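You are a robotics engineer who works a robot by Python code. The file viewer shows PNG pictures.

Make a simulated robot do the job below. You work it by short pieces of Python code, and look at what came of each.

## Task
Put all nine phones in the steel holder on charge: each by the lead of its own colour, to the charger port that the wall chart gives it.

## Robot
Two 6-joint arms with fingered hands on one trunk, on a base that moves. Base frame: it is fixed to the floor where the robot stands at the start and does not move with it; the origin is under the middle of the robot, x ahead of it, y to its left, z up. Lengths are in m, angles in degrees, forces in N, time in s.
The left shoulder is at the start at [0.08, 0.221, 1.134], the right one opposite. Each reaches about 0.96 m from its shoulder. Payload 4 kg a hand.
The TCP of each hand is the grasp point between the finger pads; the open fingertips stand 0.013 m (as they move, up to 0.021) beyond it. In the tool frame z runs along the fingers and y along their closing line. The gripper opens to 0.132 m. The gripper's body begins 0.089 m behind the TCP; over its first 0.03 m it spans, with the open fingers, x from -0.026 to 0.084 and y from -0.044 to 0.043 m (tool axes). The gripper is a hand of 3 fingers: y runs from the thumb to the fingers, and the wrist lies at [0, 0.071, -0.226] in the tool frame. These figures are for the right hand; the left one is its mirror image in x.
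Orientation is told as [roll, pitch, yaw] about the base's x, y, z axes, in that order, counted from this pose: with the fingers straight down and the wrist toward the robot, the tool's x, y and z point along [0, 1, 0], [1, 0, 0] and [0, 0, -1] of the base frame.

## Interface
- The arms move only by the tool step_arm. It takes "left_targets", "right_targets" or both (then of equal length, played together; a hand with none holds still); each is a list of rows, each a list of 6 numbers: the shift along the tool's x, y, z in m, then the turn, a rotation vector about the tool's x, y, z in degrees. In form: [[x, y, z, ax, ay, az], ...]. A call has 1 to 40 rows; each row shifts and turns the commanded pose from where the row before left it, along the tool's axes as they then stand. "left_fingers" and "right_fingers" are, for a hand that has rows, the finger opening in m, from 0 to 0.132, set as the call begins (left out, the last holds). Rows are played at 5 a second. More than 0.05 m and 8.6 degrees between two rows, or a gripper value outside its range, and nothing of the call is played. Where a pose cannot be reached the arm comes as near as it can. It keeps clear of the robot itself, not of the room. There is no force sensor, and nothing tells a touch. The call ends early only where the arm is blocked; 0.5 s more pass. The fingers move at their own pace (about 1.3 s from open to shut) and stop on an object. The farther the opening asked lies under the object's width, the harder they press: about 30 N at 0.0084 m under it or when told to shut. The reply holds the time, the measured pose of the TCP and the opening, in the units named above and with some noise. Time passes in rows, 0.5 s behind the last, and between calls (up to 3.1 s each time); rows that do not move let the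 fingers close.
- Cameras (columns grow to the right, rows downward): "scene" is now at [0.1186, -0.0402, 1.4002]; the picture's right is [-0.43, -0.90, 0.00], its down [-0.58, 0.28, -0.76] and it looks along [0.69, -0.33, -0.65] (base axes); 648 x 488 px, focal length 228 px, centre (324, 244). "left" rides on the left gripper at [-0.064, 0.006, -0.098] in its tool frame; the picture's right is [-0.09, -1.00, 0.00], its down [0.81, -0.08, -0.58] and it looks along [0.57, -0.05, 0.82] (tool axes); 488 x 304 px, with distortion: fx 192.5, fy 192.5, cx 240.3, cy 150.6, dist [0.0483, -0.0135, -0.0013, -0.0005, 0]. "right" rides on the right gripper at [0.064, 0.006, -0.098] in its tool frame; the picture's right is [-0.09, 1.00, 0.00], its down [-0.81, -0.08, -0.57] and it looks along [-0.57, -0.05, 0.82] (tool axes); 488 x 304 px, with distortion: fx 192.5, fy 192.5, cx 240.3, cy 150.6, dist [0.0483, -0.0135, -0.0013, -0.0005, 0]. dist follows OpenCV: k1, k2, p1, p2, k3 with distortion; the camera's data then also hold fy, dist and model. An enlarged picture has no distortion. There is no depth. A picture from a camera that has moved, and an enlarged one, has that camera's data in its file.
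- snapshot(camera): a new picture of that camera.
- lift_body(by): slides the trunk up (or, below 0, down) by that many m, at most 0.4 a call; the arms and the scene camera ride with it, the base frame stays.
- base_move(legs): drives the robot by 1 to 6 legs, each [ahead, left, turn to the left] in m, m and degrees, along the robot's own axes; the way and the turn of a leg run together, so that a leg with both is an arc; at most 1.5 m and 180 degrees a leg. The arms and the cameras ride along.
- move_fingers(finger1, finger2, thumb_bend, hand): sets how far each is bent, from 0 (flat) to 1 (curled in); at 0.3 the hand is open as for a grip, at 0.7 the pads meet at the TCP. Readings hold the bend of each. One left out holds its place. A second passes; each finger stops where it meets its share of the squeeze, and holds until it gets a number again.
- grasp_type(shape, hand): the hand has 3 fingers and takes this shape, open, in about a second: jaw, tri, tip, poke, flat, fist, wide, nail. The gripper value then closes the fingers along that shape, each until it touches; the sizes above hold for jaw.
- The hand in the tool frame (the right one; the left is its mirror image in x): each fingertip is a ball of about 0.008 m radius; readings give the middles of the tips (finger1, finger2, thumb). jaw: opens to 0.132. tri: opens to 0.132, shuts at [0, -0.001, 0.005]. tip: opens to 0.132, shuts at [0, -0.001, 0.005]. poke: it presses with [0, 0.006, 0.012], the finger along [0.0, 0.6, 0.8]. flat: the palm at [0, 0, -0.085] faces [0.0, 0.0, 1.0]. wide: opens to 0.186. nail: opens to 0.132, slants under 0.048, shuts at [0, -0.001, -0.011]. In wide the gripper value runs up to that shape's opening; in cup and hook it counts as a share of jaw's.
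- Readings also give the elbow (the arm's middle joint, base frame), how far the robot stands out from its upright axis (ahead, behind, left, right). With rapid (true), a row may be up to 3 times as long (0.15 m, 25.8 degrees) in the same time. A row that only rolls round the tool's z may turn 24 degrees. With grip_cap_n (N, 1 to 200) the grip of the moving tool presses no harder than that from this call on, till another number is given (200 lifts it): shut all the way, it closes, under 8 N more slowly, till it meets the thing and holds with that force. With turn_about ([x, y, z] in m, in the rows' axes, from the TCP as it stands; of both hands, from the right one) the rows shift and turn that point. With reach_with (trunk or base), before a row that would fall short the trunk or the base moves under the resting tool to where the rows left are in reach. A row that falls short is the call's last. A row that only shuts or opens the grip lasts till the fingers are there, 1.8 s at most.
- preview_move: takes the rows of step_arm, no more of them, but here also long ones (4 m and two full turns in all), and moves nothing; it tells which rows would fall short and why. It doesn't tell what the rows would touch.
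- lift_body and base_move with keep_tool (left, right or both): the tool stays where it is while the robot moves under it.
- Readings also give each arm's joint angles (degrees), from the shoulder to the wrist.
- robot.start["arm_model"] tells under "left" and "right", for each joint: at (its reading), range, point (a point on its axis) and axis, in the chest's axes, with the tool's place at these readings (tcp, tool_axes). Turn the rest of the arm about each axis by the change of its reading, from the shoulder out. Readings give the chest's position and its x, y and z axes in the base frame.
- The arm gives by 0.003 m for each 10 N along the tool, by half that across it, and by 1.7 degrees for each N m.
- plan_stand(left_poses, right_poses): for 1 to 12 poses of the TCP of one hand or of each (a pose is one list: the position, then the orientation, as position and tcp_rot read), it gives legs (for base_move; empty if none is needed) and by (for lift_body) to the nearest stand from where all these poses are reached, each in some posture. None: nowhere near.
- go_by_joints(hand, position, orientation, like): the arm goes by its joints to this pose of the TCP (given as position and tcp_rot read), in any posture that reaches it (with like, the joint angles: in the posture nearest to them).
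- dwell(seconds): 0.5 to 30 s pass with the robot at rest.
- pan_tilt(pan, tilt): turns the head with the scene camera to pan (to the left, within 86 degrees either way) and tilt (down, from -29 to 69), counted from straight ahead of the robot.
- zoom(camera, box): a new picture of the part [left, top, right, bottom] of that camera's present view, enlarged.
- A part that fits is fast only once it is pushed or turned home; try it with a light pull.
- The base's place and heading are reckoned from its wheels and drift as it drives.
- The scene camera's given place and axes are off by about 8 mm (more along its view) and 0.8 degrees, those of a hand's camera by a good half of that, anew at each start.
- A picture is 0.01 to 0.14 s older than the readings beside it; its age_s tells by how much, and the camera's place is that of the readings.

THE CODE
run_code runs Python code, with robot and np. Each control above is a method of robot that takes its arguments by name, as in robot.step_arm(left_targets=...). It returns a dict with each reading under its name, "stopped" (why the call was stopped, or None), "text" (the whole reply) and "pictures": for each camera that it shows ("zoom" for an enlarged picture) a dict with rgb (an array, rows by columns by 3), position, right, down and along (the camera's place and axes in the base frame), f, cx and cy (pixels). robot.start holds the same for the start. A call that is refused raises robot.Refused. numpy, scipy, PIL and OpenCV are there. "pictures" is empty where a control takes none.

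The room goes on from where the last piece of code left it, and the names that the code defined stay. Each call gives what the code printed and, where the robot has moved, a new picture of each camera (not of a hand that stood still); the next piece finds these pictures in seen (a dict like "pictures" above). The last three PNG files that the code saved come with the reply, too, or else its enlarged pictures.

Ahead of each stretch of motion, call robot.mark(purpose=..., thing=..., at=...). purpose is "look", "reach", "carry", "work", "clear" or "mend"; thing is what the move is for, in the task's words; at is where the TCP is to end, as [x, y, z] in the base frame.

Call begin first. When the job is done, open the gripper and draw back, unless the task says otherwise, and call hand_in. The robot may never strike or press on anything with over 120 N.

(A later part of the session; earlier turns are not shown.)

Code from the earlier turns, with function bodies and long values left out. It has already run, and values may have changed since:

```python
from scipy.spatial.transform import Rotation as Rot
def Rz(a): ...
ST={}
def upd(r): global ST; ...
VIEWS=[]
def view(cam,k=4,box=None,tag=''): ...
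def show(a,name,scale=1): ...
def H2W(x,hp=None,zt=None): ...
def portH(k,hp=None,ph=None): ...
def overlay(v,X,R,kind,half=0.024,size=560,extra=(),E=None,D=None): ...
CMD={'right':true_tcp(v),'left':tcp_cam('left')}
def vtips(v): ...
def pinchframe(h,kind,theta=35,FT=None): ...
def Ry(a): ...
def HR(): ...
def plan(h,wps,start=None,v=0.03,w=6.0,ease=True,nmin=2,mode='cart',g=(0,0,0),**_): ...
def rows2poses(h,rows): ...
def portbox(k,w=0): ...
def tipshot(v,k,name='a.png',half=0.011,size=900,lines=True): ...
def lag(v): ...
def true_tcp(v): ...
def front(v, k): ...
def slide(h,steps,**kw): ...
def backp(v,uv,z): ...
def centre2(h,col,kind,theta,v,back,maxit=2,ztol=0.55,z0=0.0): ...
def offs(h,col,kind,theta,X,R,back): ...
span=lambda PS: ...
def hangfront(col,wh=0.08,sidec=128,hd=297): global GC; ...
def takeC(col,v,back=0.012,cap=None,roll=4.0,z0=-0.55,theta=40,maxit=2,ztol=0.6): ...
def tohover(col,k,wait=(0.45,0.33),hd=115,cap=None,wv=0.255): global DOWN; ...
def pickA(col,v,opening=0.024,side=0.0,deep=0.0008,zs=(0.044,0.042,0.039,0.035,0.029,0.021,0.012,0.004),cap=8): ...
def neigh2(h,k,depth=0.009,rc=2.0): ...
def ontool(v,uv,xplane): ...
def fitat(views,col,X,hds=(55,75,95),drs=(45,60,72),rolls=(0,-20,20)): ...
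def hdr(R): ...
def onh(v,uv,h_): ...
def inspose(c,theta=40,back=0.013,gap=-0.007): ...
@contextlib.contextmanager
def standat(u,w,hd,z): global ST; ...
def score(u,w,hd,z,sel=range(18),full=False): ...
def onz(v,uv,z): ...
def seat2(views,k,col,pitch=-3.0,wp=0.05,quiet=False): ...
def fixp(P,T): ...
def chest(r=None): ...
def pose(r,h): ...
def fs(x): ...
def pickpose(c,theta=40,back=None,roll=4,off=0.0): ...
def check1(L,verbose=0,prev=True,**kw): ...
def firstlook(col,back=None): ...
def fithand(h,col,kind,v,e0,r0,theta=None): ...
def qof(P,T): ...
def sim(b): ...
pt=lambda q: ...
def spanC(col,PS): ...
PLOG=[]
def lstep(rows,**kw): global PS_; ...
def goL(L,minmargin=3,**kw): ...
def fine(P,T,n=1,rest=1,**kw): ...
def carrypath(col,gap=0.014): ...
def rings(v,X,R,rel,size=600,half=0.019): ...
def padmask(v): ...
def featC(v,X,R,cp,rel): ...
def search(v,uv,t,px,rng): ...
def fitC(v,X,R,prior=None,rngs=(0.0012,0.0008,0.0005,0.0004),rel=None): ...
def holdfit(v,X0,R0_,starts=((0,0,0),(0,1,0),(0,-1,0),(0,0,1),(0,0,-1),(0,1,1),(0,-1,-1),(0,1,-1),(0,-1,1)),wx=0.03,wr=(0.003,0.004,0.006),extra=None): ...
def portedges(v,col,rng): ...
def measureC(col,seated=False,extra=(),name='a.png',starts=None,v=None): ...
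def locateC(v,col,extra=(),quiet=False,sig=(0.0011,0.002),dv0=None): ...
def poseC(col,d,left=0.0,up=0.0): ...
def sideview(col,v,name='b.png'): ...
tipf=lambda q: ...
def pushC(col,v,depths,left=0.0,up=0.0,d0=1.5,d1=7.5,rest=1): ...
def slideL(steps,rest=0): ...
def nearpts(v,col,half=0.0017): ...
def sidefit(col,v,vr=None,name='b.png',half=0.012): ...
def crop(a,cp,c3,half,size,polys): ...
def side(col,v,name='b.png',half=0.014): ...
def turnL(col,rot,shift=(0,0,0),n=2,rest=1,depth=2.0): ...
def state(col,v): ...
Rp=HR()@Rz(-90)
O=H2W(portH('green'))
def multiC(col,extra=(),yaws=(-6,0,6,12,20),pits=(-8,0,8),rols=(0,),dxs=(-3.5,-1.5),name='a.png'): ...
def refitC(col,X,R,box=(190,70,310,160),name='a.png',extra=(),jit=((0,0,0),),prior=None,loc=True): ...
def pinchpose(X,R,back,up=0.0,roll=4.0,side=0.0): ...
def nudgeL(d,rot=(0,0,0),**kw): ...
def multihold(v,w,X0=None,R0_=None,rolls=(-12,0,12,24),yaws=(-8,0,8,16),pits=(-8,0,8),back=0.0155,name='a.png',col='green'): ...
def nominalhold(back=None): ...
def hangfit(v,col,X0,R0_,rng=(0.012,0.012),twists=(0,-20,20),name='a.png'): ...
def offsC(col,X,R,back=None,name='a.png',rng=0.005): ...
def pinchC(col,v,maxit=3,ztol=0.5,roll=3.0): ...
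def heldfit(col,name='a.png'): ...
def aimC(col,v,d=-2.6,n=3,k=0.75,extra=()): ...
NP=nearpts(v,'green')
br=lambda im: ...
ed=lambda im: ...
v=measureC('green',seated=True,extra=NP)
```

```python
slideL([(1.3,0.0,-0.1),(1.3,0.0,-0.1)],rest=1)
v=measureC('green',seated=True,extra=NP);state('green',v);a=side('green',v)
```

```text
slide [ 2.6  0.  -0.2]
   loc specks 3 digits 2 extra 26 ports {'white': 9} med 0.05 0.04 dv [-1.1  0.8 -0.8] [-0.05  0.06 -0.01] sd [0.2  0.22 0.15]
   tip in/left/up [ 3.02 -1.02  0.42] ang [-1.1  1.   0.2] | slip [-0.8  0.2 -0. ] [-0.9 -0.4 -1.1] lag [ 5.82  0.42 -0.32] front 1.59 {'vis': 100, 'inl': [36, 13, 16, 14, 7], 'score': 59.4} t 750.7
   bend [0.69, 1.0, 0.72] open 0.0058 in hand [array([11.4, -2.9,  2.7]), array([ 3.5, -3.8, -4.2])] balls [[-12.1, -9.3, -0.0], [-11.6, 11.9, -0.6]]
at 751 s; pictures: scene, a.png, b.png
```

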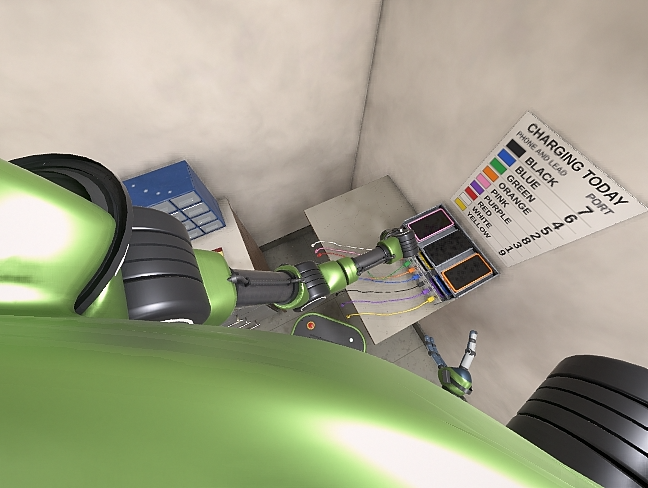

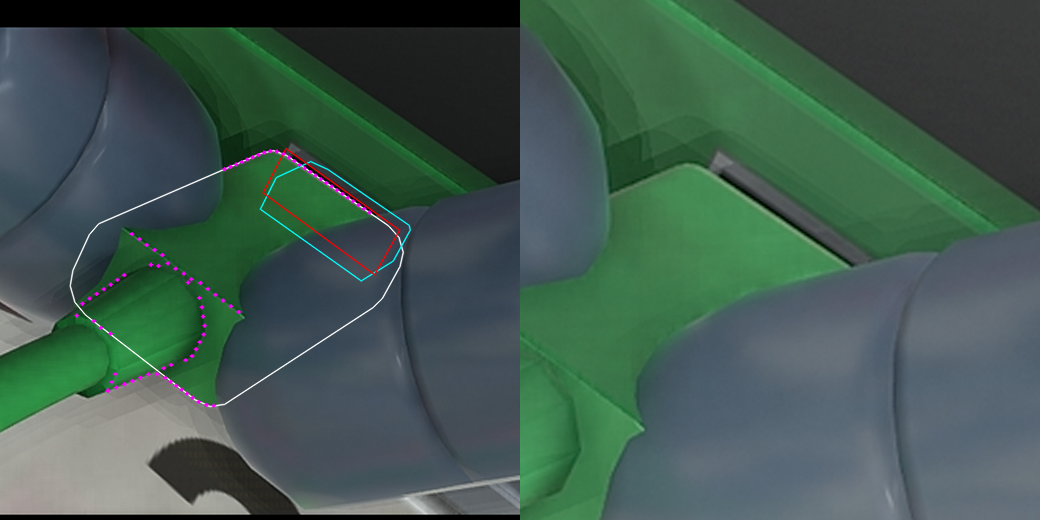

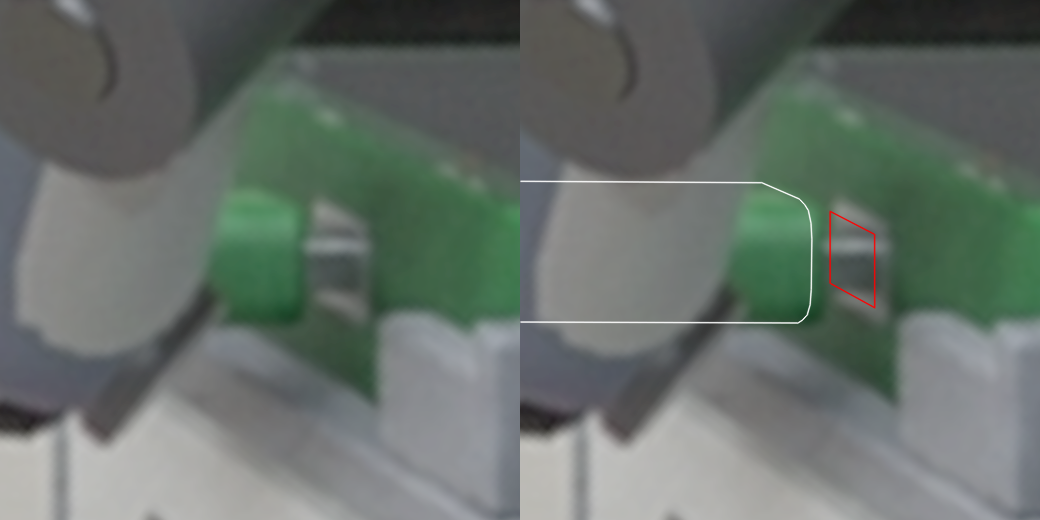

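```python
for i in (83,84,85,111,133,149,171,218,239,269,271,272):
    w=VIEWS[i];print(i,front(w,w['tag'].split()[-1]),w['lag'][0],end=' | ')
print()
robot.mark(purpose='work',thing='green lead, phone-end plug: fingertips behind it to press it home',at=(true_tcp(v)[0]-Rp[:,0]*0.016).round(3).tolist())
slideL([(-2.6,0.4,0),(-2.6,0.4,0)],rest=0)
upd(robot.move_fingers(finger1=0.645,thumb_bend=0.65,hand='left'))
print(ST['left_bend'],ST['left_fingertips'])
v=multiC('green',NP,yaws=(-4,0,4),pits=(-5,0),dxs=(-3.7,));a=side('green',v)
```

```text
83 0.92 4.91 | 84 1.12 4.65 | 85 1.9 5.5 | 111 1.7 5.1 | 133 2.64 3.92 | 149 2.41 5.41 | 171 1.91 5.05 | 218 2.25 5.56 | 239 2.69 4.32 | 269 1.52 6.3 | 271 3.28 6.41 | 272 3.99 7.06 | 
slide [-5.2  0.8  0. ]
[0.65, 1.0, 0.65] [[-0.0121, 0.0172, 0.0045], [0.0118, -0.021, -0.0442], [-0.0007, -0.0177, 0.0046]]
   loc specks 1 digits 2 extra 26 ports {} med 0.06 None dv [-1.   0.9 -0. ] [-0.01  0.01 -0.  ] sd [0.26 0.24 0.2 ]
   front [-3.39 -0.34  0.25] tip [ 3.61 -0.62  0.13] ang [-4.   1.  -2.3] lag [ 0.38  0.9  -0.88] {'vis': 174, 'inl': [95, 16, 13, 7, 7], 'score': 106.5} balls [[-12.3, -14.2, 1.0], [-20.9, 20.8, -6.0]]
at 753 s; pictures: scene, left, a.png, b.png
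```

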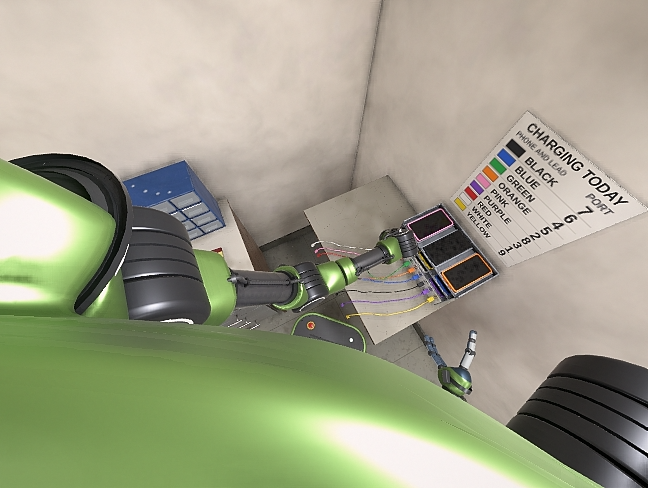

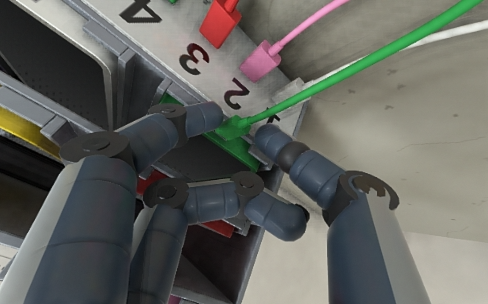

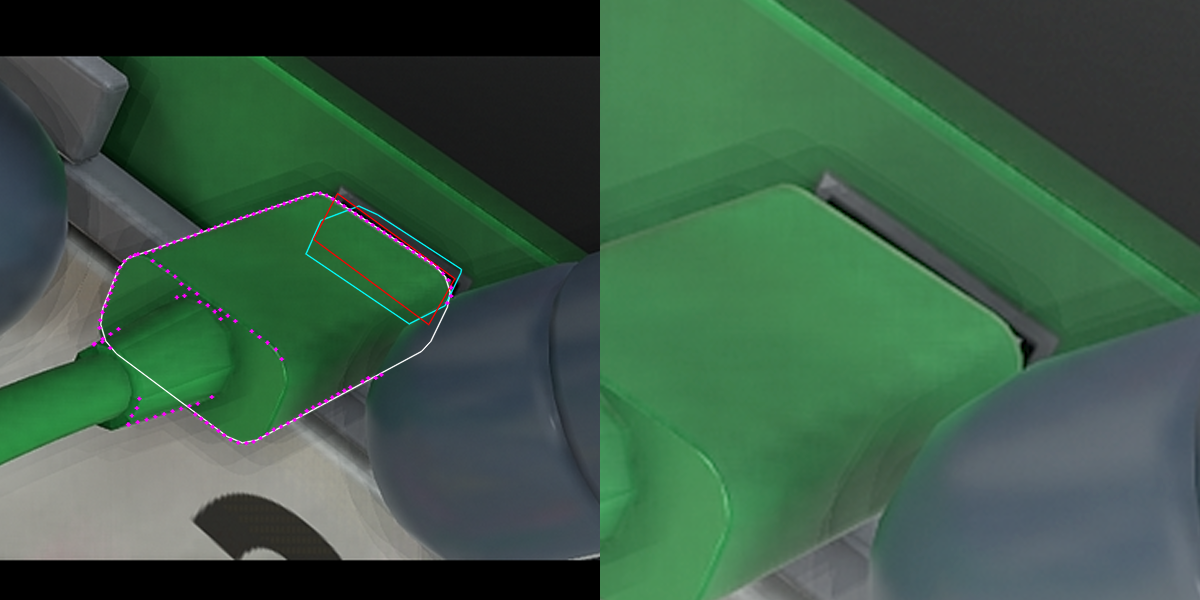

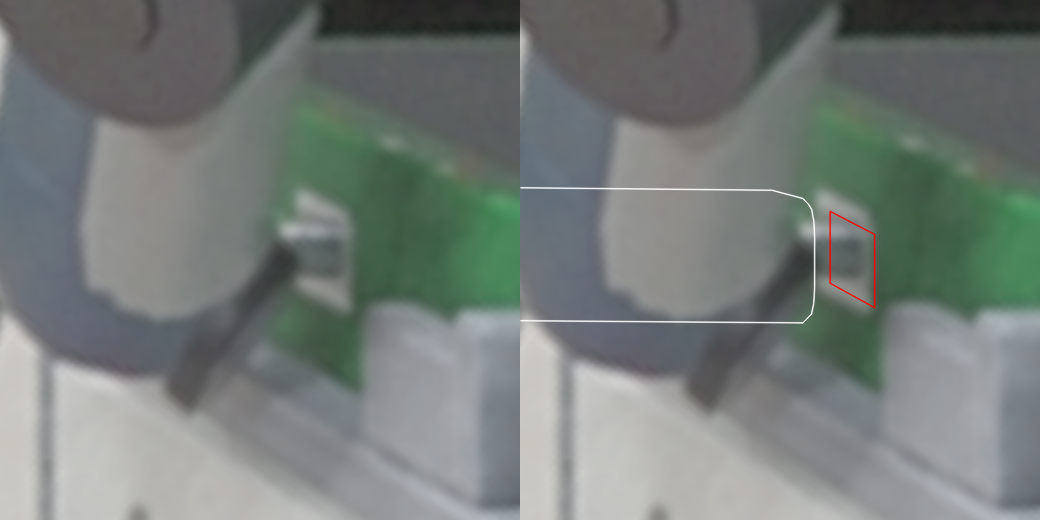

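```python
print([(i,front(VIEWS[i],'green'),VIEWS[i]['lag'][0]) for i in (300,303,307,310,313,316,319)],front(v,'green'))
SF=((0.012,0.0085,0.0045),(0,-0.0065,0.004))
def strad(k,x,left=0.0,up=0.0,FT=SF,theta=40):
    """TCP pose with the middle of the two balls at x (mm along the port's axis), left, up"""
    B,g=pinchframe('left','C',theta,FT);Rp=HR()@Rz(-90);T=Rp@B.T;return H2W(portH(k))+Rp@np.array([x,left,up])/1000-T@g,T
CMD['left']=true_tcp(v);P1,T1=strad('green',-30.8,0.4,0.2)
print(np.degrees(Rot.from_matrix(Rp.T@T1@CMD['left'][1].T@Rp).as_rotvec()).round(1),((P1-CMD['left'][0])@Rp*1000).round(1))
rows,mg,qs=plan('left',[(P1,T1)],start=CMD['left'],v=0.006,w=3,nmin=4);ft=np.array(ST['left_fingertips'])
for P,T in rows2poses('left',rows): print(((P+ft[[0,2]]@T.T-O)@Rp*1000).round(1).tolist())
print(min(mg))
lstep(list(rows)+[[0]*6],grip_cap_n=30)
v=multiC('green',NP,yaws=(-3,),pits=(-3,1),dxs=(-3.5,))
P,T=true_tcp(v);print('shut balls would be',((P+np.array(SF)*[-1,1,1]@T.T-O)@Rp*1000).round(1).tolist())
```

```text
[(300, 0.97, np.float64(1.36)), (303, 1.13, np.float64(3.42)), (307, 1.49, np.float64(5.11)), (310, 1.81, np.float64(7.27)), (313, 1.72, np.float64(5.57)), (316, 1.7, np.float64(-0.04)), (319, 1.8, np.float64(-0.3))] 1.6
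[-2.3 -4.3  2.1] [-15.5  -1.8   1.7]
[[-14.1, -14.5, 1.3], [-22.7, 20.5, -5.9]]
[[-17.7, -14.9, 2.0], [-26.5, 19.9, -5.7]]
[[-22.5, -15.5, 2.9], [-31.6, 19.0, -5.5]]
[[-25.6, -15.9, 3.5], [-34.7, 18.5, -5.3]]
[[-26.8, -16.1, 3.8], [-36.1, 18.3, -5.3]]
38.341797127348705
   loc specks 3 digits 3 extra 25 ports {'white': 23} med 0.07 0.06 dv [-2.1  0.5  1. ] [0.   0.07 0.03] sd [0.21 0.19 0.14]
   front [-4.34 -0.55  0.67] tip [ 2.65 -0.81  0.51] ang [-4.   1.4 -2.1] lag [ 0.09 -0.6  -0.91] {'vis': 157, 'inl': [80, 23, 12, 8, 9], 'score': 108.0} balls [[-26.4, -15.6, 4.6], [-36.5, 18.3, -2.9]]
shut balls would be [[-30.9, -8.6, 1.1], [-30.9, 10.6, 1.1]]
at 754 s; pictures: scene, left, a.png
```

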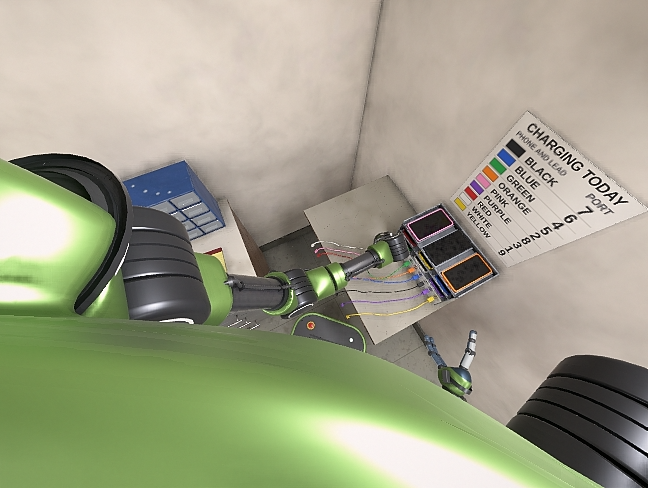

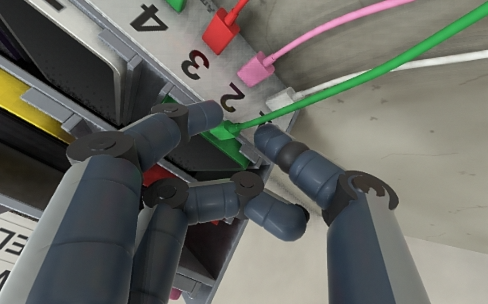

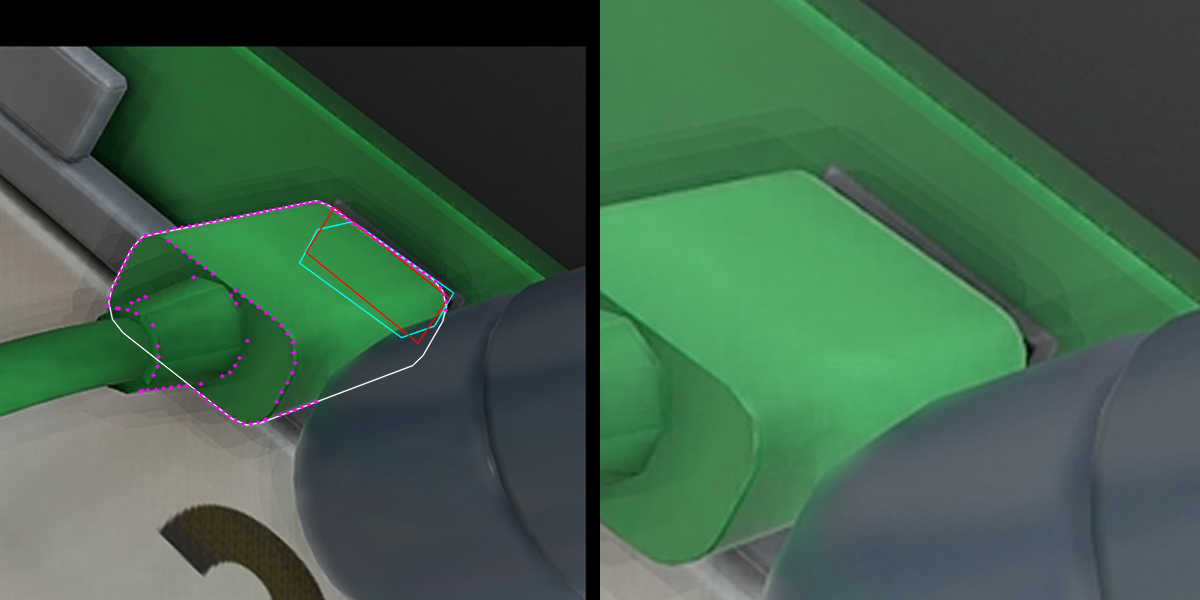

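```python
upd(robot.move_fingers(finger1=0.705,thumb_bend=0.72,hand='left'))
print(ST['left_bend'],ST['left_gripper_width'],ST['left_fingertips'])
XG,RG=v['plug']
def backfit(col,X,R,extra=(),name='a.png',quiet=False):
    """the plug in the port, seen past the fingertips behind it"""
    v=view('left',4,[28,0,428,290],f'left {col} phone');locateC(v,col,extra,quiet=quiet)
    v6=view('left',6,[197,103,278,154],'close');v6['dv']=v['dv'];v['v6']=v6
    Rp=HR()@Rz(-90);O=H2W(portH(col));res=[]
    def pr(X2,R2):
        m=X2+R2[:,0]*((O-X2)@Rp[:,0])/(R2[:,0]@Rp[:,0]);a=np.degrees(Rot.from_matrix(Rp.T@R2).as_rotvec())
        return np.r_[np.full(30,((m-O)[2]*1000-0.1)*0.08),np.full(30,((m-O)@Rp[:,1]*1000+0.2)*0.04),np.tile(a*0.004,20)]
    for dx in (0,0.001,0.002,0.0035):
        try: X2,R2,info=fitC(v6,X+Rp[:,0]*dx,R,prior=pr);res.append((info['score']-4*np.sum(pr(X2,R2)**2),X2,R2,info,v6['E']))
        except Exception as e: pass
    s,X,R,info,E=max(res,key=lambda a:a[0]);v['plug']=v6['plug']=(X,R);v6['E']=E
    v['tip']=Rp.T@(X+R[:,0]*0.007-O)*1000;v['ang']=np.degrees(Rot.from_matrix(Rp.T@R).as_rotvec());v['lag']=lag(v);v['balls']=((vtips(v)-O)@Rp*1000)[[0,2]]
    print('   tip',v['tip'].round(2),'ang',v['ang'].round(1),'lag',v['lag'],'front',front(v,col),info,'balls',v['balls'].round(1).tolist(),ST['left_bend'],'t',ST['t'])
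    if name: show(np.hstack([overlay(v6,X,R,'C',half=0.016,size=520,E=E,extra=[portbox(col)]),tipshot(v6,col,size=520,lines=False)]),name)
    return v
v=backfit('green',XG,RG,NP);a=side('green',v)
```

```text
[0.7, 1.0, 0.73] 0.0033 [[-0.0114, 0.007, 0.0048], [0.0118, -0.021, -0.0442], [-0.0003, -0.0059, 0.0016]]
   loc specks 3 digits 3 extra 25 ports {'white': 21} med 0.05 0.08 dv [-2.2  0.5  0.9] [-0.04  0.07  0.03] sd [0.23 0.23 0.15]
   tip [ 3.87 -0.43 -0.01] ang [-2.9  1.7 -1.1] lag [-0.02 -0.7  -1.25] front 2.02 {'vis': 58, 'inl': [33, 7, 1, 3, 2], 'score': 40.7} balls [[-30.9, -7.0, 0.9], [-32.2, 10.1, 3.4]] [0.7, 1.0, 0.73] t 755.4
at 755 s; pictures: scene, left, a.png, b.png
```

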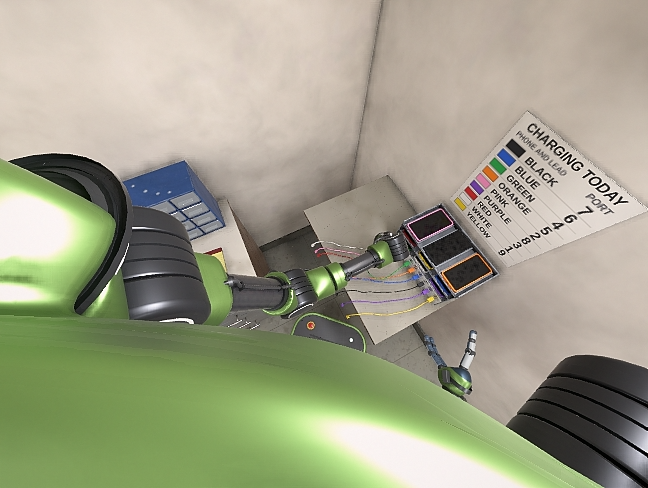

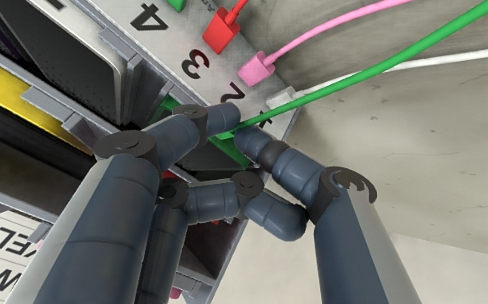

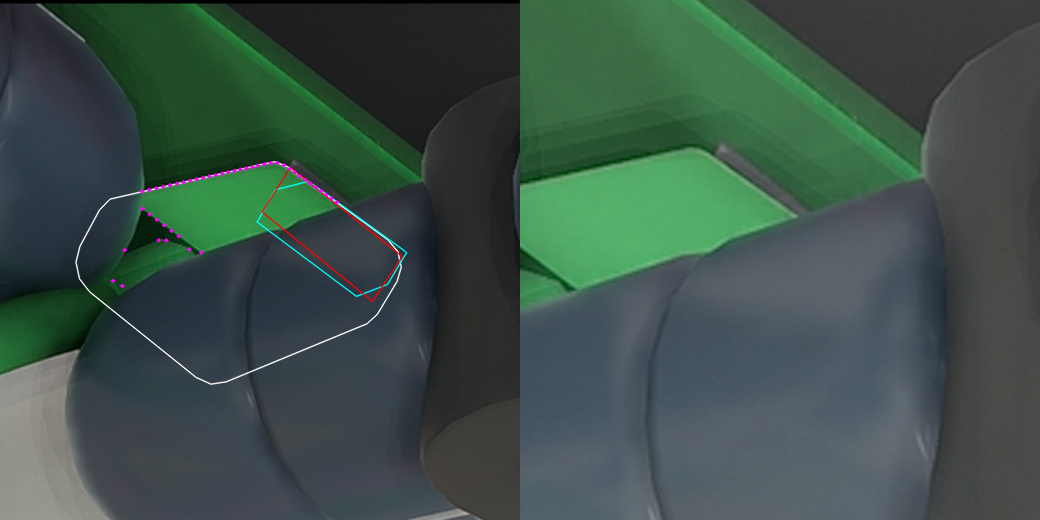

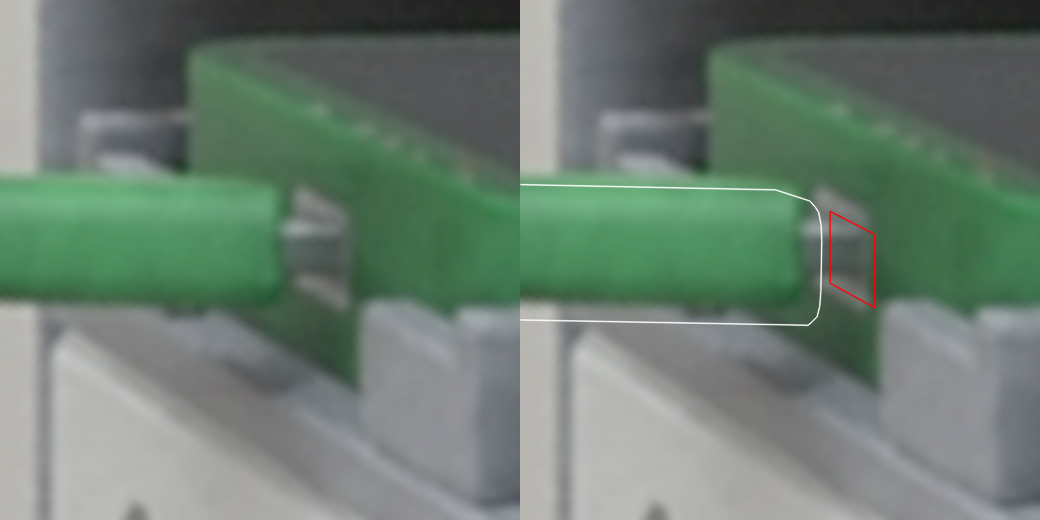

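```python
robot.mark(purpose='work',thing='green lead, phone-end plug pressed home',at=(true_tcp(v)[0]+Rp[:,0]*0.005).round(3).tolist())
slideL([(0.5,-0.8,-1.2),(1.5,-0.2,-0.3),(1.8,-0.2,0),(1.8,-0.2,0),(1.6,-0.2,0)],rest=1)
v=backfit('green',*v['plug'],NP);a=side('green',v,half=0.02)
```

```text
slide [ 7.2 -1.6 -1.5]
   loc specks 3 digits 4 extra 25 ports {'green': 16, 'white': 31} med 0.1 0.02 dv [-0.9  0.9 -0.4] [-0.14  0.07 -0.21] sd [0.24 0.27 0.16]
   tip [ 4.97 -0.69 -2.14] ang [ 0.1 10.6  1.7] lag [5.01 0.17 0.94] front 1.71 {'vis': 106, 'inl': [35, 3, 9, 0, 2], 'score': 38.3} balls [[-26.9, -11.0, -2.6], [-29.1, 6.7, 0.6]] [0.69, 1.0, 0.73] t 757.2
at 757 s; pictures: scene, left, a.png, b.png
```

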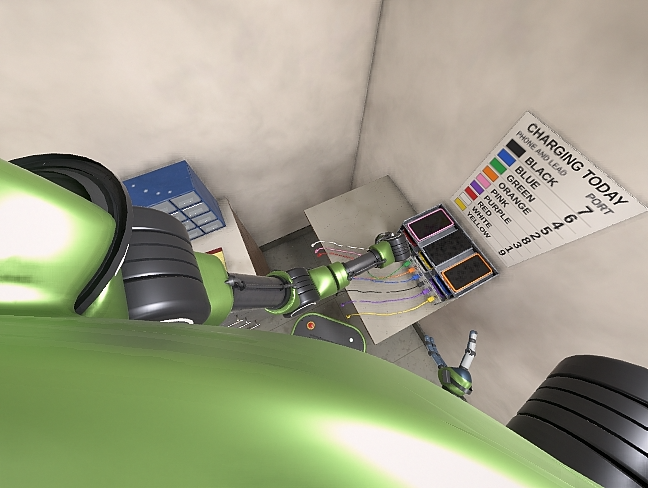

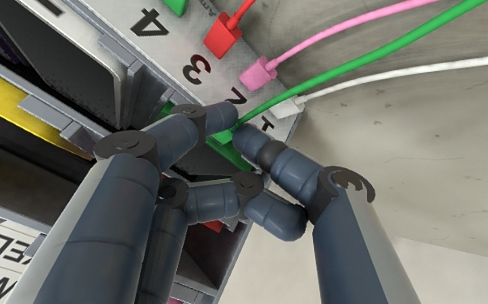

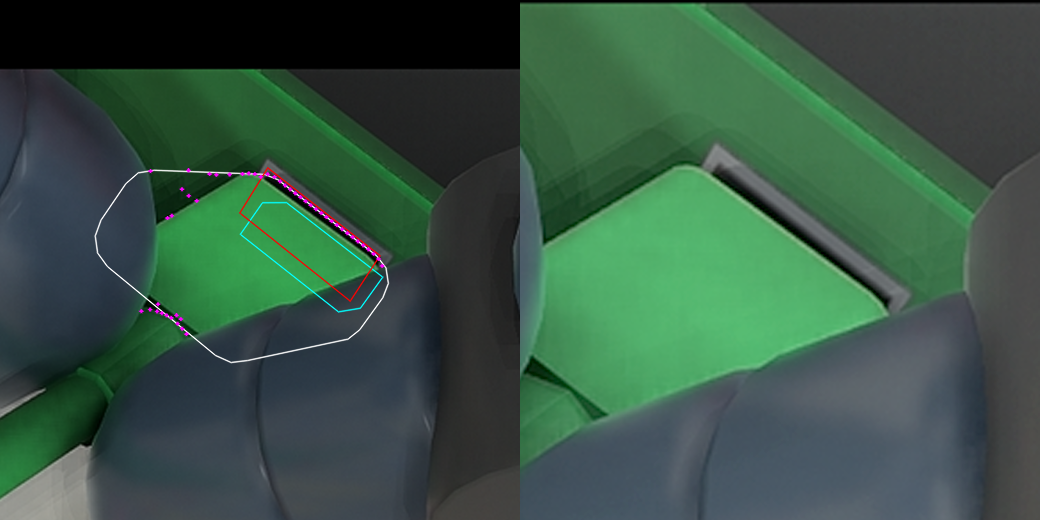

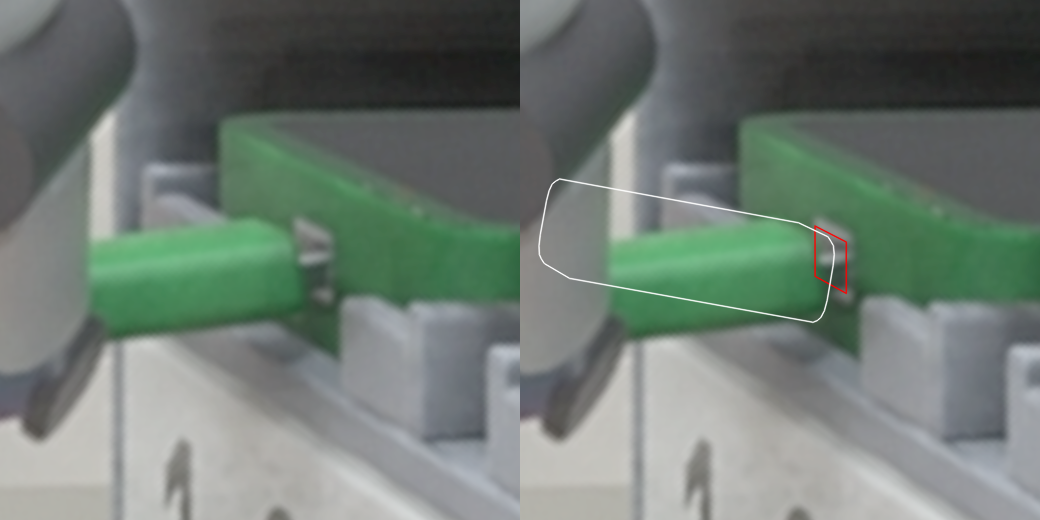

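```python
def backfit(col,X=None,R=None,extra=(),name='a.png',quiet=False,v=None,depths=(3.5,5,6.8)):
    """the plug in the port, seen past the fingertips behind it; starts along the line from the mouth to the fingertips"""
    if v is None:
        v=view('left',4,[28,0,428,290],f'left {col} phone');locateC(v,col,extra,quiet=quiet)
        v6=view('left',6,[197,95,290,154],'close');v6['dv']=v['dv'];v['v6']=v6
    v6=v['v6'];Rp=HR()@Rz(-90);O=H2W(portH(col));res=[];v['balls']=((vtips(v)-O)@Rp*1000)[[0,2]];m=v['balls'].mean(0)
    ya,pi=np.degrees(np.arctan2(-m[1],-m[0])),np.degrees(np.arctan2(m[2],-m[0]))
    def pr(X2,R2):
        m=X2+R2[:,0]*((O-X2)@Rp[:,0])/(R2[:,0]@Rp[:,0]);a=np.degrees(Rot.from_matrix(Rp.T@R2).as_rotvec())
        return np.r_[np.full(30,((m-O)[2]*1000-0.1)*0.08),np.full(30,((m-O)@Rp[:,1]*1000+0.2)*0.04),np.tile((a-[0,pi,ya])*0.004,20)]
    for d in depths:
      for dp in (-4,-1.5,1.5):
        for dy in (-2,2):
          R0_=Rp@Rz(ya+dy)@Ry(pi+dp)
          try: X2,R2,info=fitC(v6,O+R0_[:,0]*(d-7)/1000,R0_,prior=pr);res.append((info['score']-4*np.sum(pr(X2,R2)**2),X2,R2,info,v6['E']))
          except Exception as e: pass
    s,X,R,info,E=max(res,key=lambda a:a[0]);v['plug']=v6['plug']=(X,R);v6['E']=E
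    v['tip']=Rp.T@(X+R[:,0]*0.007-O)*1000;v['ang']=np.degrees(Rot.from_matrix(Rp.T@R).as_rotvec());v['lag']=lag(v)
    print('   tip',v['tip'].round(2),'ang',v['ang'].round(1),'lag',v['lag'],'front',front(v,col),info,'balls',v['balls'].round(1).tolist(),ST['left_bend'],'t',ST['t'])
    if name: show(np.hstack([overlay(v6,X,R,'C',half=0.016,size=520,E=E,extra=[portbox(col)]),tipshot(v6,col,size=520,lines=False)]),name)
    return v
v=backfit('green',v=v);a=side('green',v,half=0.014)
print(((vtips(v)-v['plug'][0])@v['plug'][1]*1000).round(1)[[0,2]].tolist(),ST['left_fingertips'],PLOG[-1])
```

```text
tip [ 3.52 -0.19  0.46] ang [ 0.9 -6.1  5.8] lag [5.01 0.17 0.94] front 1.27 {'vis': 67, 'inl': [40, 5, 0, 5, 7], 'score': 47.9} balls [[-26.9, -11.0, -2.6], [-29.1, 6.7, 0.6]] [0.69, 1.0, 0.73] t 757.2
[[-24.5, -7.7, 0.4], [-24.6, 10.1, 3.5]] [[-0.0111, 0.0092, 0.0059], [0.0118, -0.021, -0.0442], [0.0001, -0.0043, 0.0015]] {'dq': array([-0.2201,  1.3405, -2.1353, -0.1633,  0.5776,  0.6181]), 's0': array([ 0.045, -0.045,  0.045,  0.045,  0.045,  0.045]), 's1': array([-0.045,  0.045, -0.045, -0.045,  0.045,  0.045]), 'dr': array([-0.3,  1. , -2.1, -0.1,  0.3,  0.4]), 'n': 6}
at 757 s; pictures: a.png, b.png
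```

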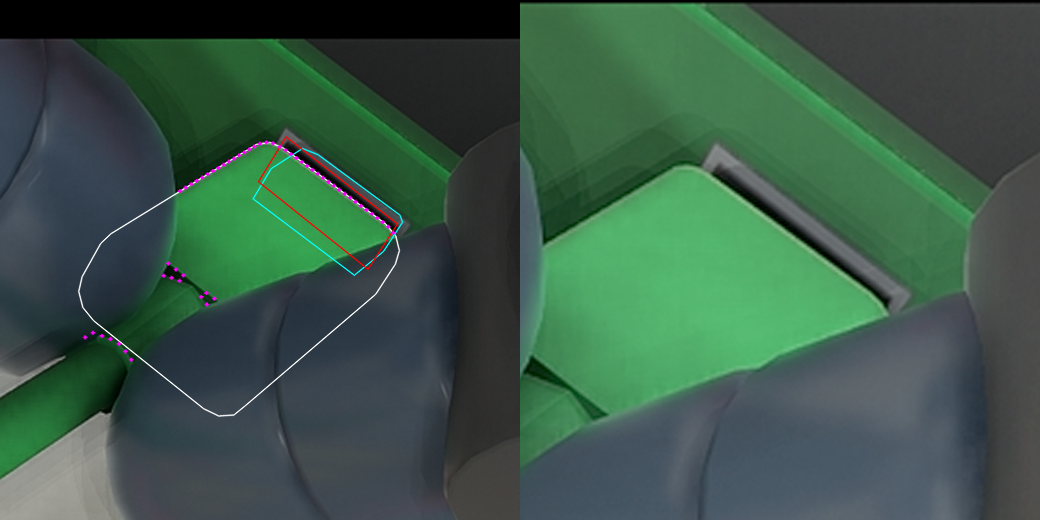

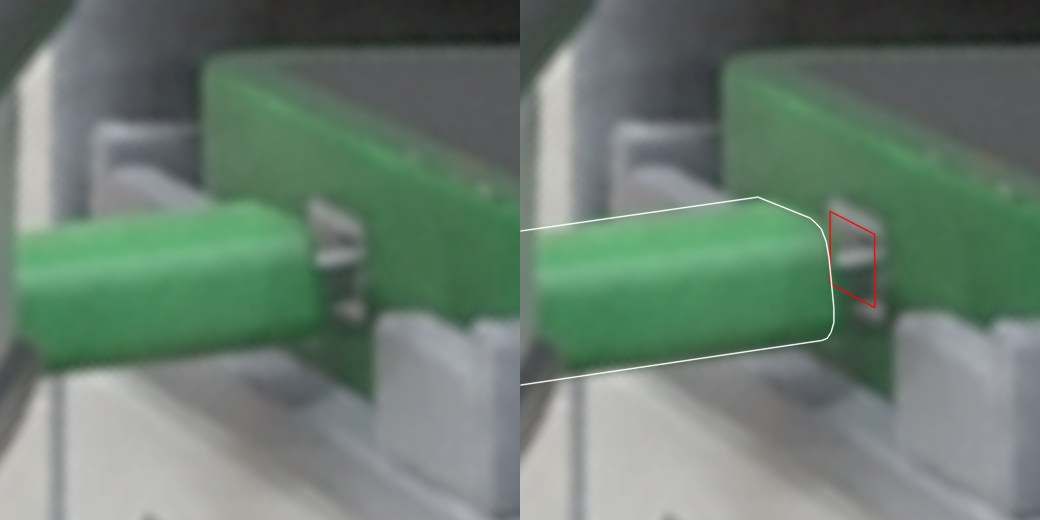

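```python
slideL([(0.2,1.3,1.3),(0.2,1.2,1.2)],rest=1)
v=backfit('green',extra=NP);a=side('green',v,half=0.014)
```

```text
slide [0.4 2.5 2.5]
   loc specks 3 digits 3 extra 26 ports {'white': 23} med 0.08 0.06 dv [-1.3  1.   1.6] [-0.04  0.05  0.02] sd [0.22 0.23 0.15]
   tip [4.35 0.03 0.15] ang [-1.3 -0.6  3.2] lag [5.31 1.2  0.74] front 2.04 {'vis': 58, 'inl': [34, 5, 0, 3, 5], 'score': 40.5} balls [[-27.2, -11.4, 0.7], [-28.6, 7.8, 3.8]] [0.69, 1.0, 0.73] t 758.1
at 758 s; pictures: scene, a.png, b.png
```

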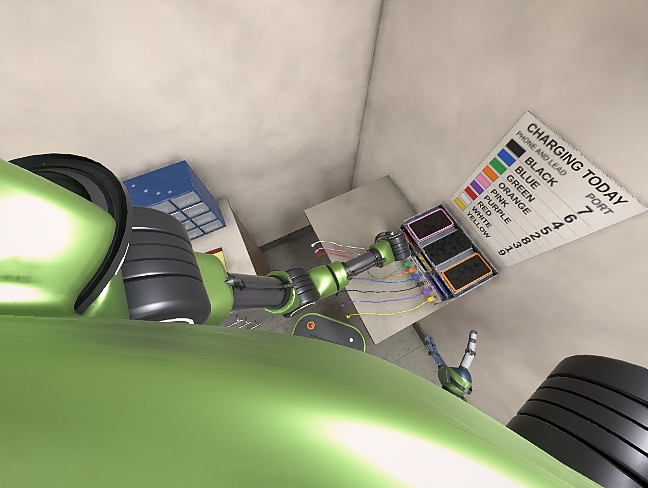

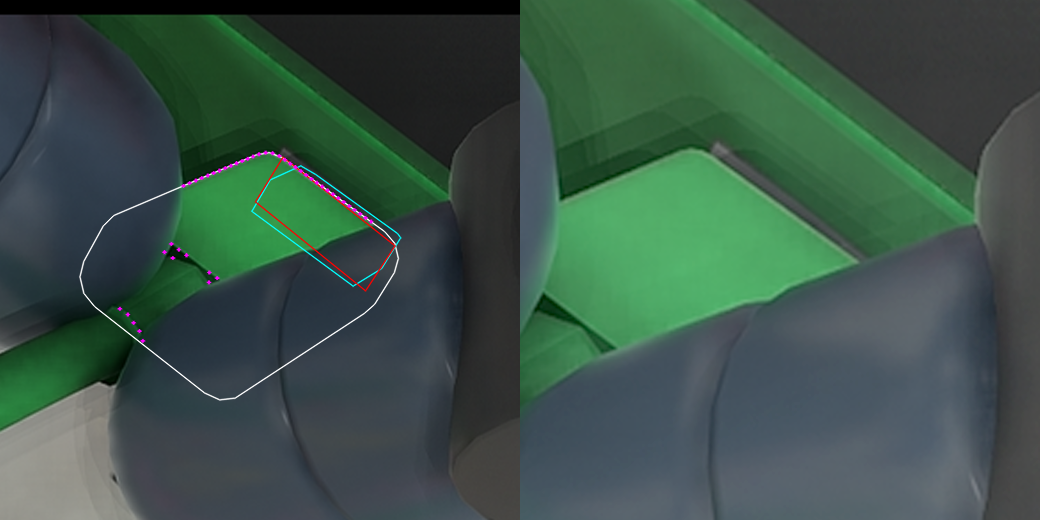

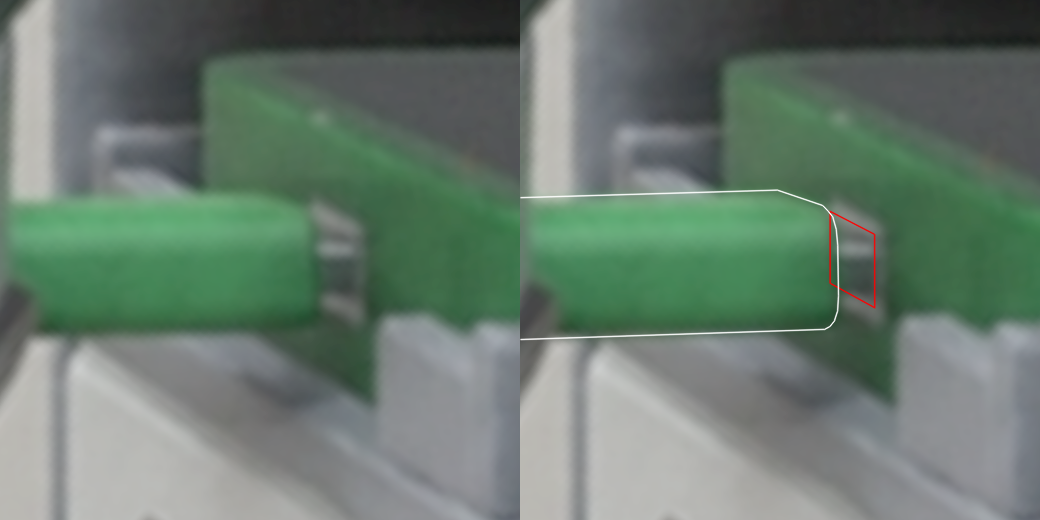

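```python
slideL([(1.5,0.8,0.1),(1.5,0.5,0.1)],rest=1)
v=backfit('green',extra=NP);a=side('green',v,half=0.014)
```

```text
slide [3.  1.3 0.2]
   loc specks 3 digits 3 extra 25 ports {'white': 13} med 0.05 0.03 dv [-0.6  1.5 -1.4] [-0.04  0.01  0.05] sd [0.21 0.23 0.16]
   tip [7.05 0.61 0.28] ang [-1.6 -0.9  2.8] lag [5.34 1.6  1.14] front 3.24 {'vis': 59, 'inl': [34, 5, 0, 3, 3], 'score': 40.8} balls [[-24.3, -10.5, 0.5], [-25.7, 8.7, 3.6]] [0.68, 1.0, 0.73] t 759.0
at 759 s; pictures: scene, left, a.png, b.png
```

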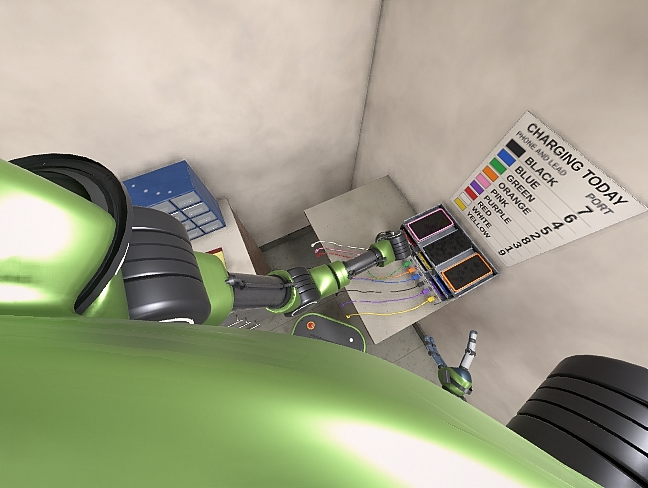

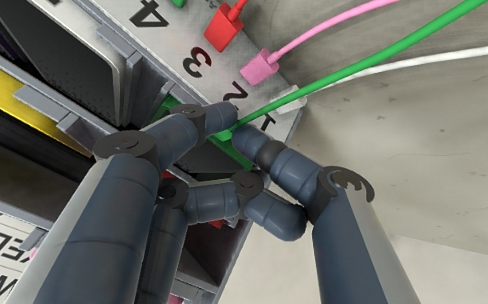

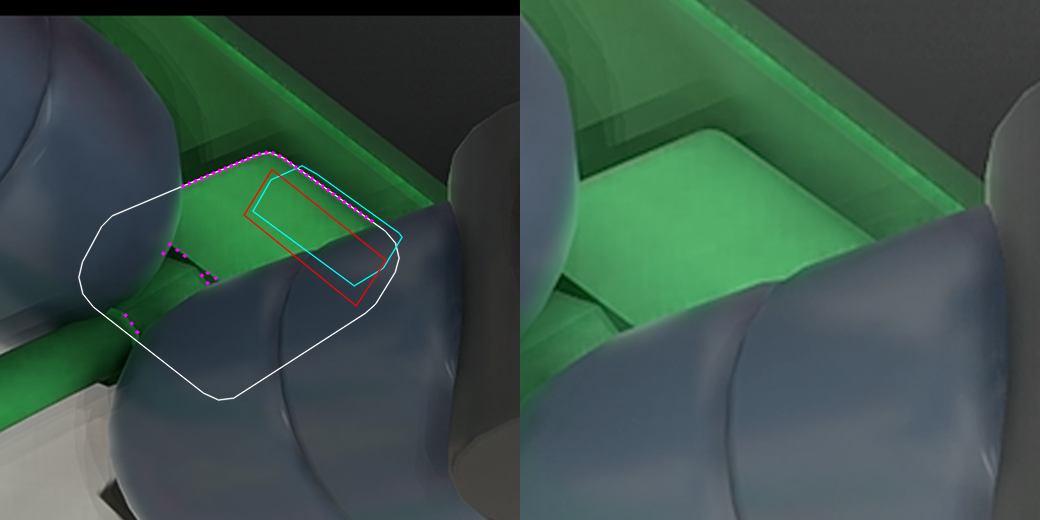

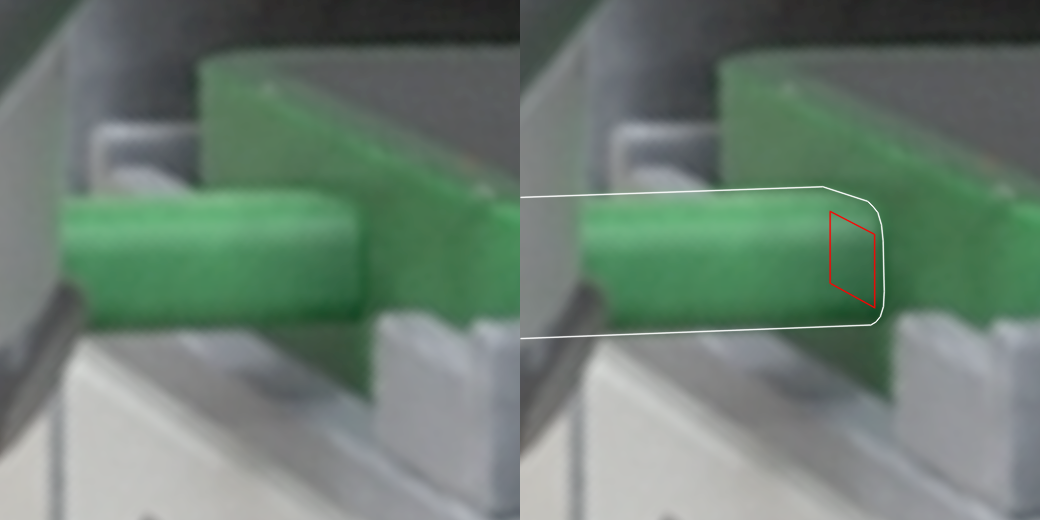

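```python
slideL([(1.1,0.3,0.1),(1.0,0.2,0.1)],rest=1)
v=backfit('green',extra=NP,depths=(6,7));a=side('green',v,half=0.014)
```

```text
slide [2.1 0.5 0.2]
   loc specks 3 digits 2 extra 24 ports {} med 0.06 None dv [-2.   0.3  0. ] [ 0.    0.07 -0.02] sd [0.23 0.22 0.17]
   tip [6.76 0.17 0.22] ang [-1.6  0.2 -3.1] lag [4.58 2.6  0.25] front 3.22 {'vis': 71, 'inl': [37, 7, 2, 3, 7], 'score': 45.6} balls [[-23.5, -7.1, 0.3], [-22.6, 13.2, -0.6]] [0.71, 1.0, 0.7] t 760.1
at 760 s; pictures: scene, a.png, b.png
```

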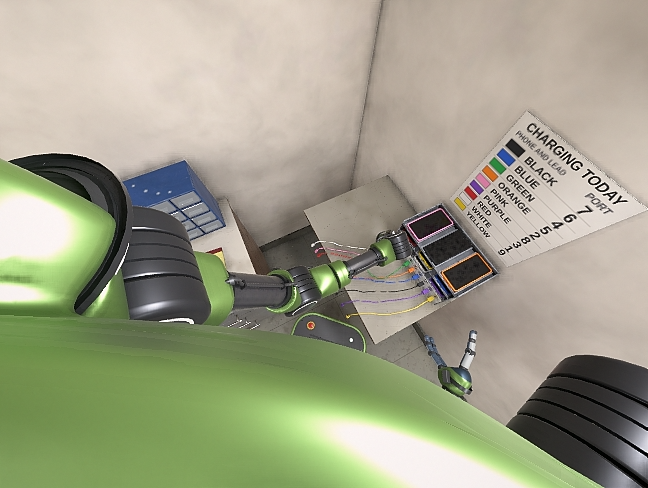

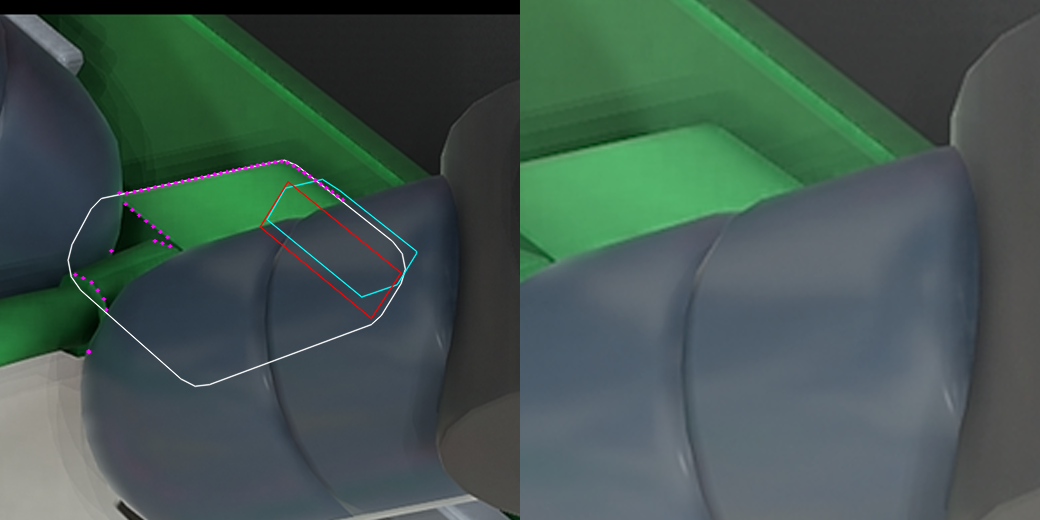

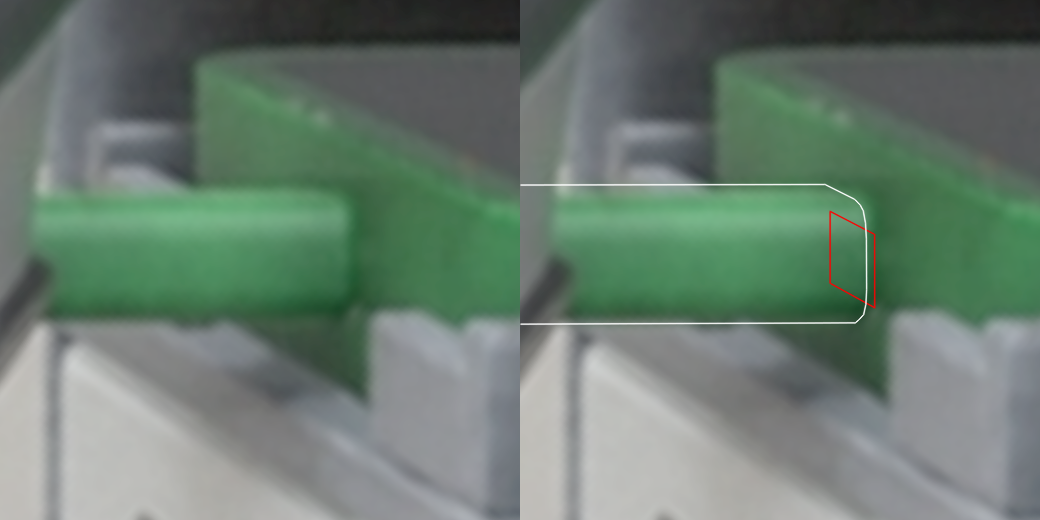

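```python
slideL([(0.2,-0.9,0.0),(0.2,-0.8,0.0)],rest=1)
v=backfit('green',extra=NP,depths=(6,7));a=side('green',v,half=0.014)
```

```text
slide [ 0.4 -1.7  0. ]
   loc specks 3 digits 2 extra 25 ports {'white': 5} med 0.04 0.03 dv [-1.2  1.1  0.9] [-0.03  0.06 -0.04] sd [0.23 0.23 0.17]
   tip [6.96 0.14 0.38] ang [-2.2 -1.1 -2.6] lag [5.32 1.44 0.04] front 3.26 {'vis': 62, 'inl': [37, 6, 1, 2, 3], 'score': 43.7} balls [[-24.2, -7.1, 0.3], [-22.9, 12.7, -0.4]] [0.71, 1.0, 0.7] t 760.9
at 761 s; pictures: scene, a.png, b.png
```

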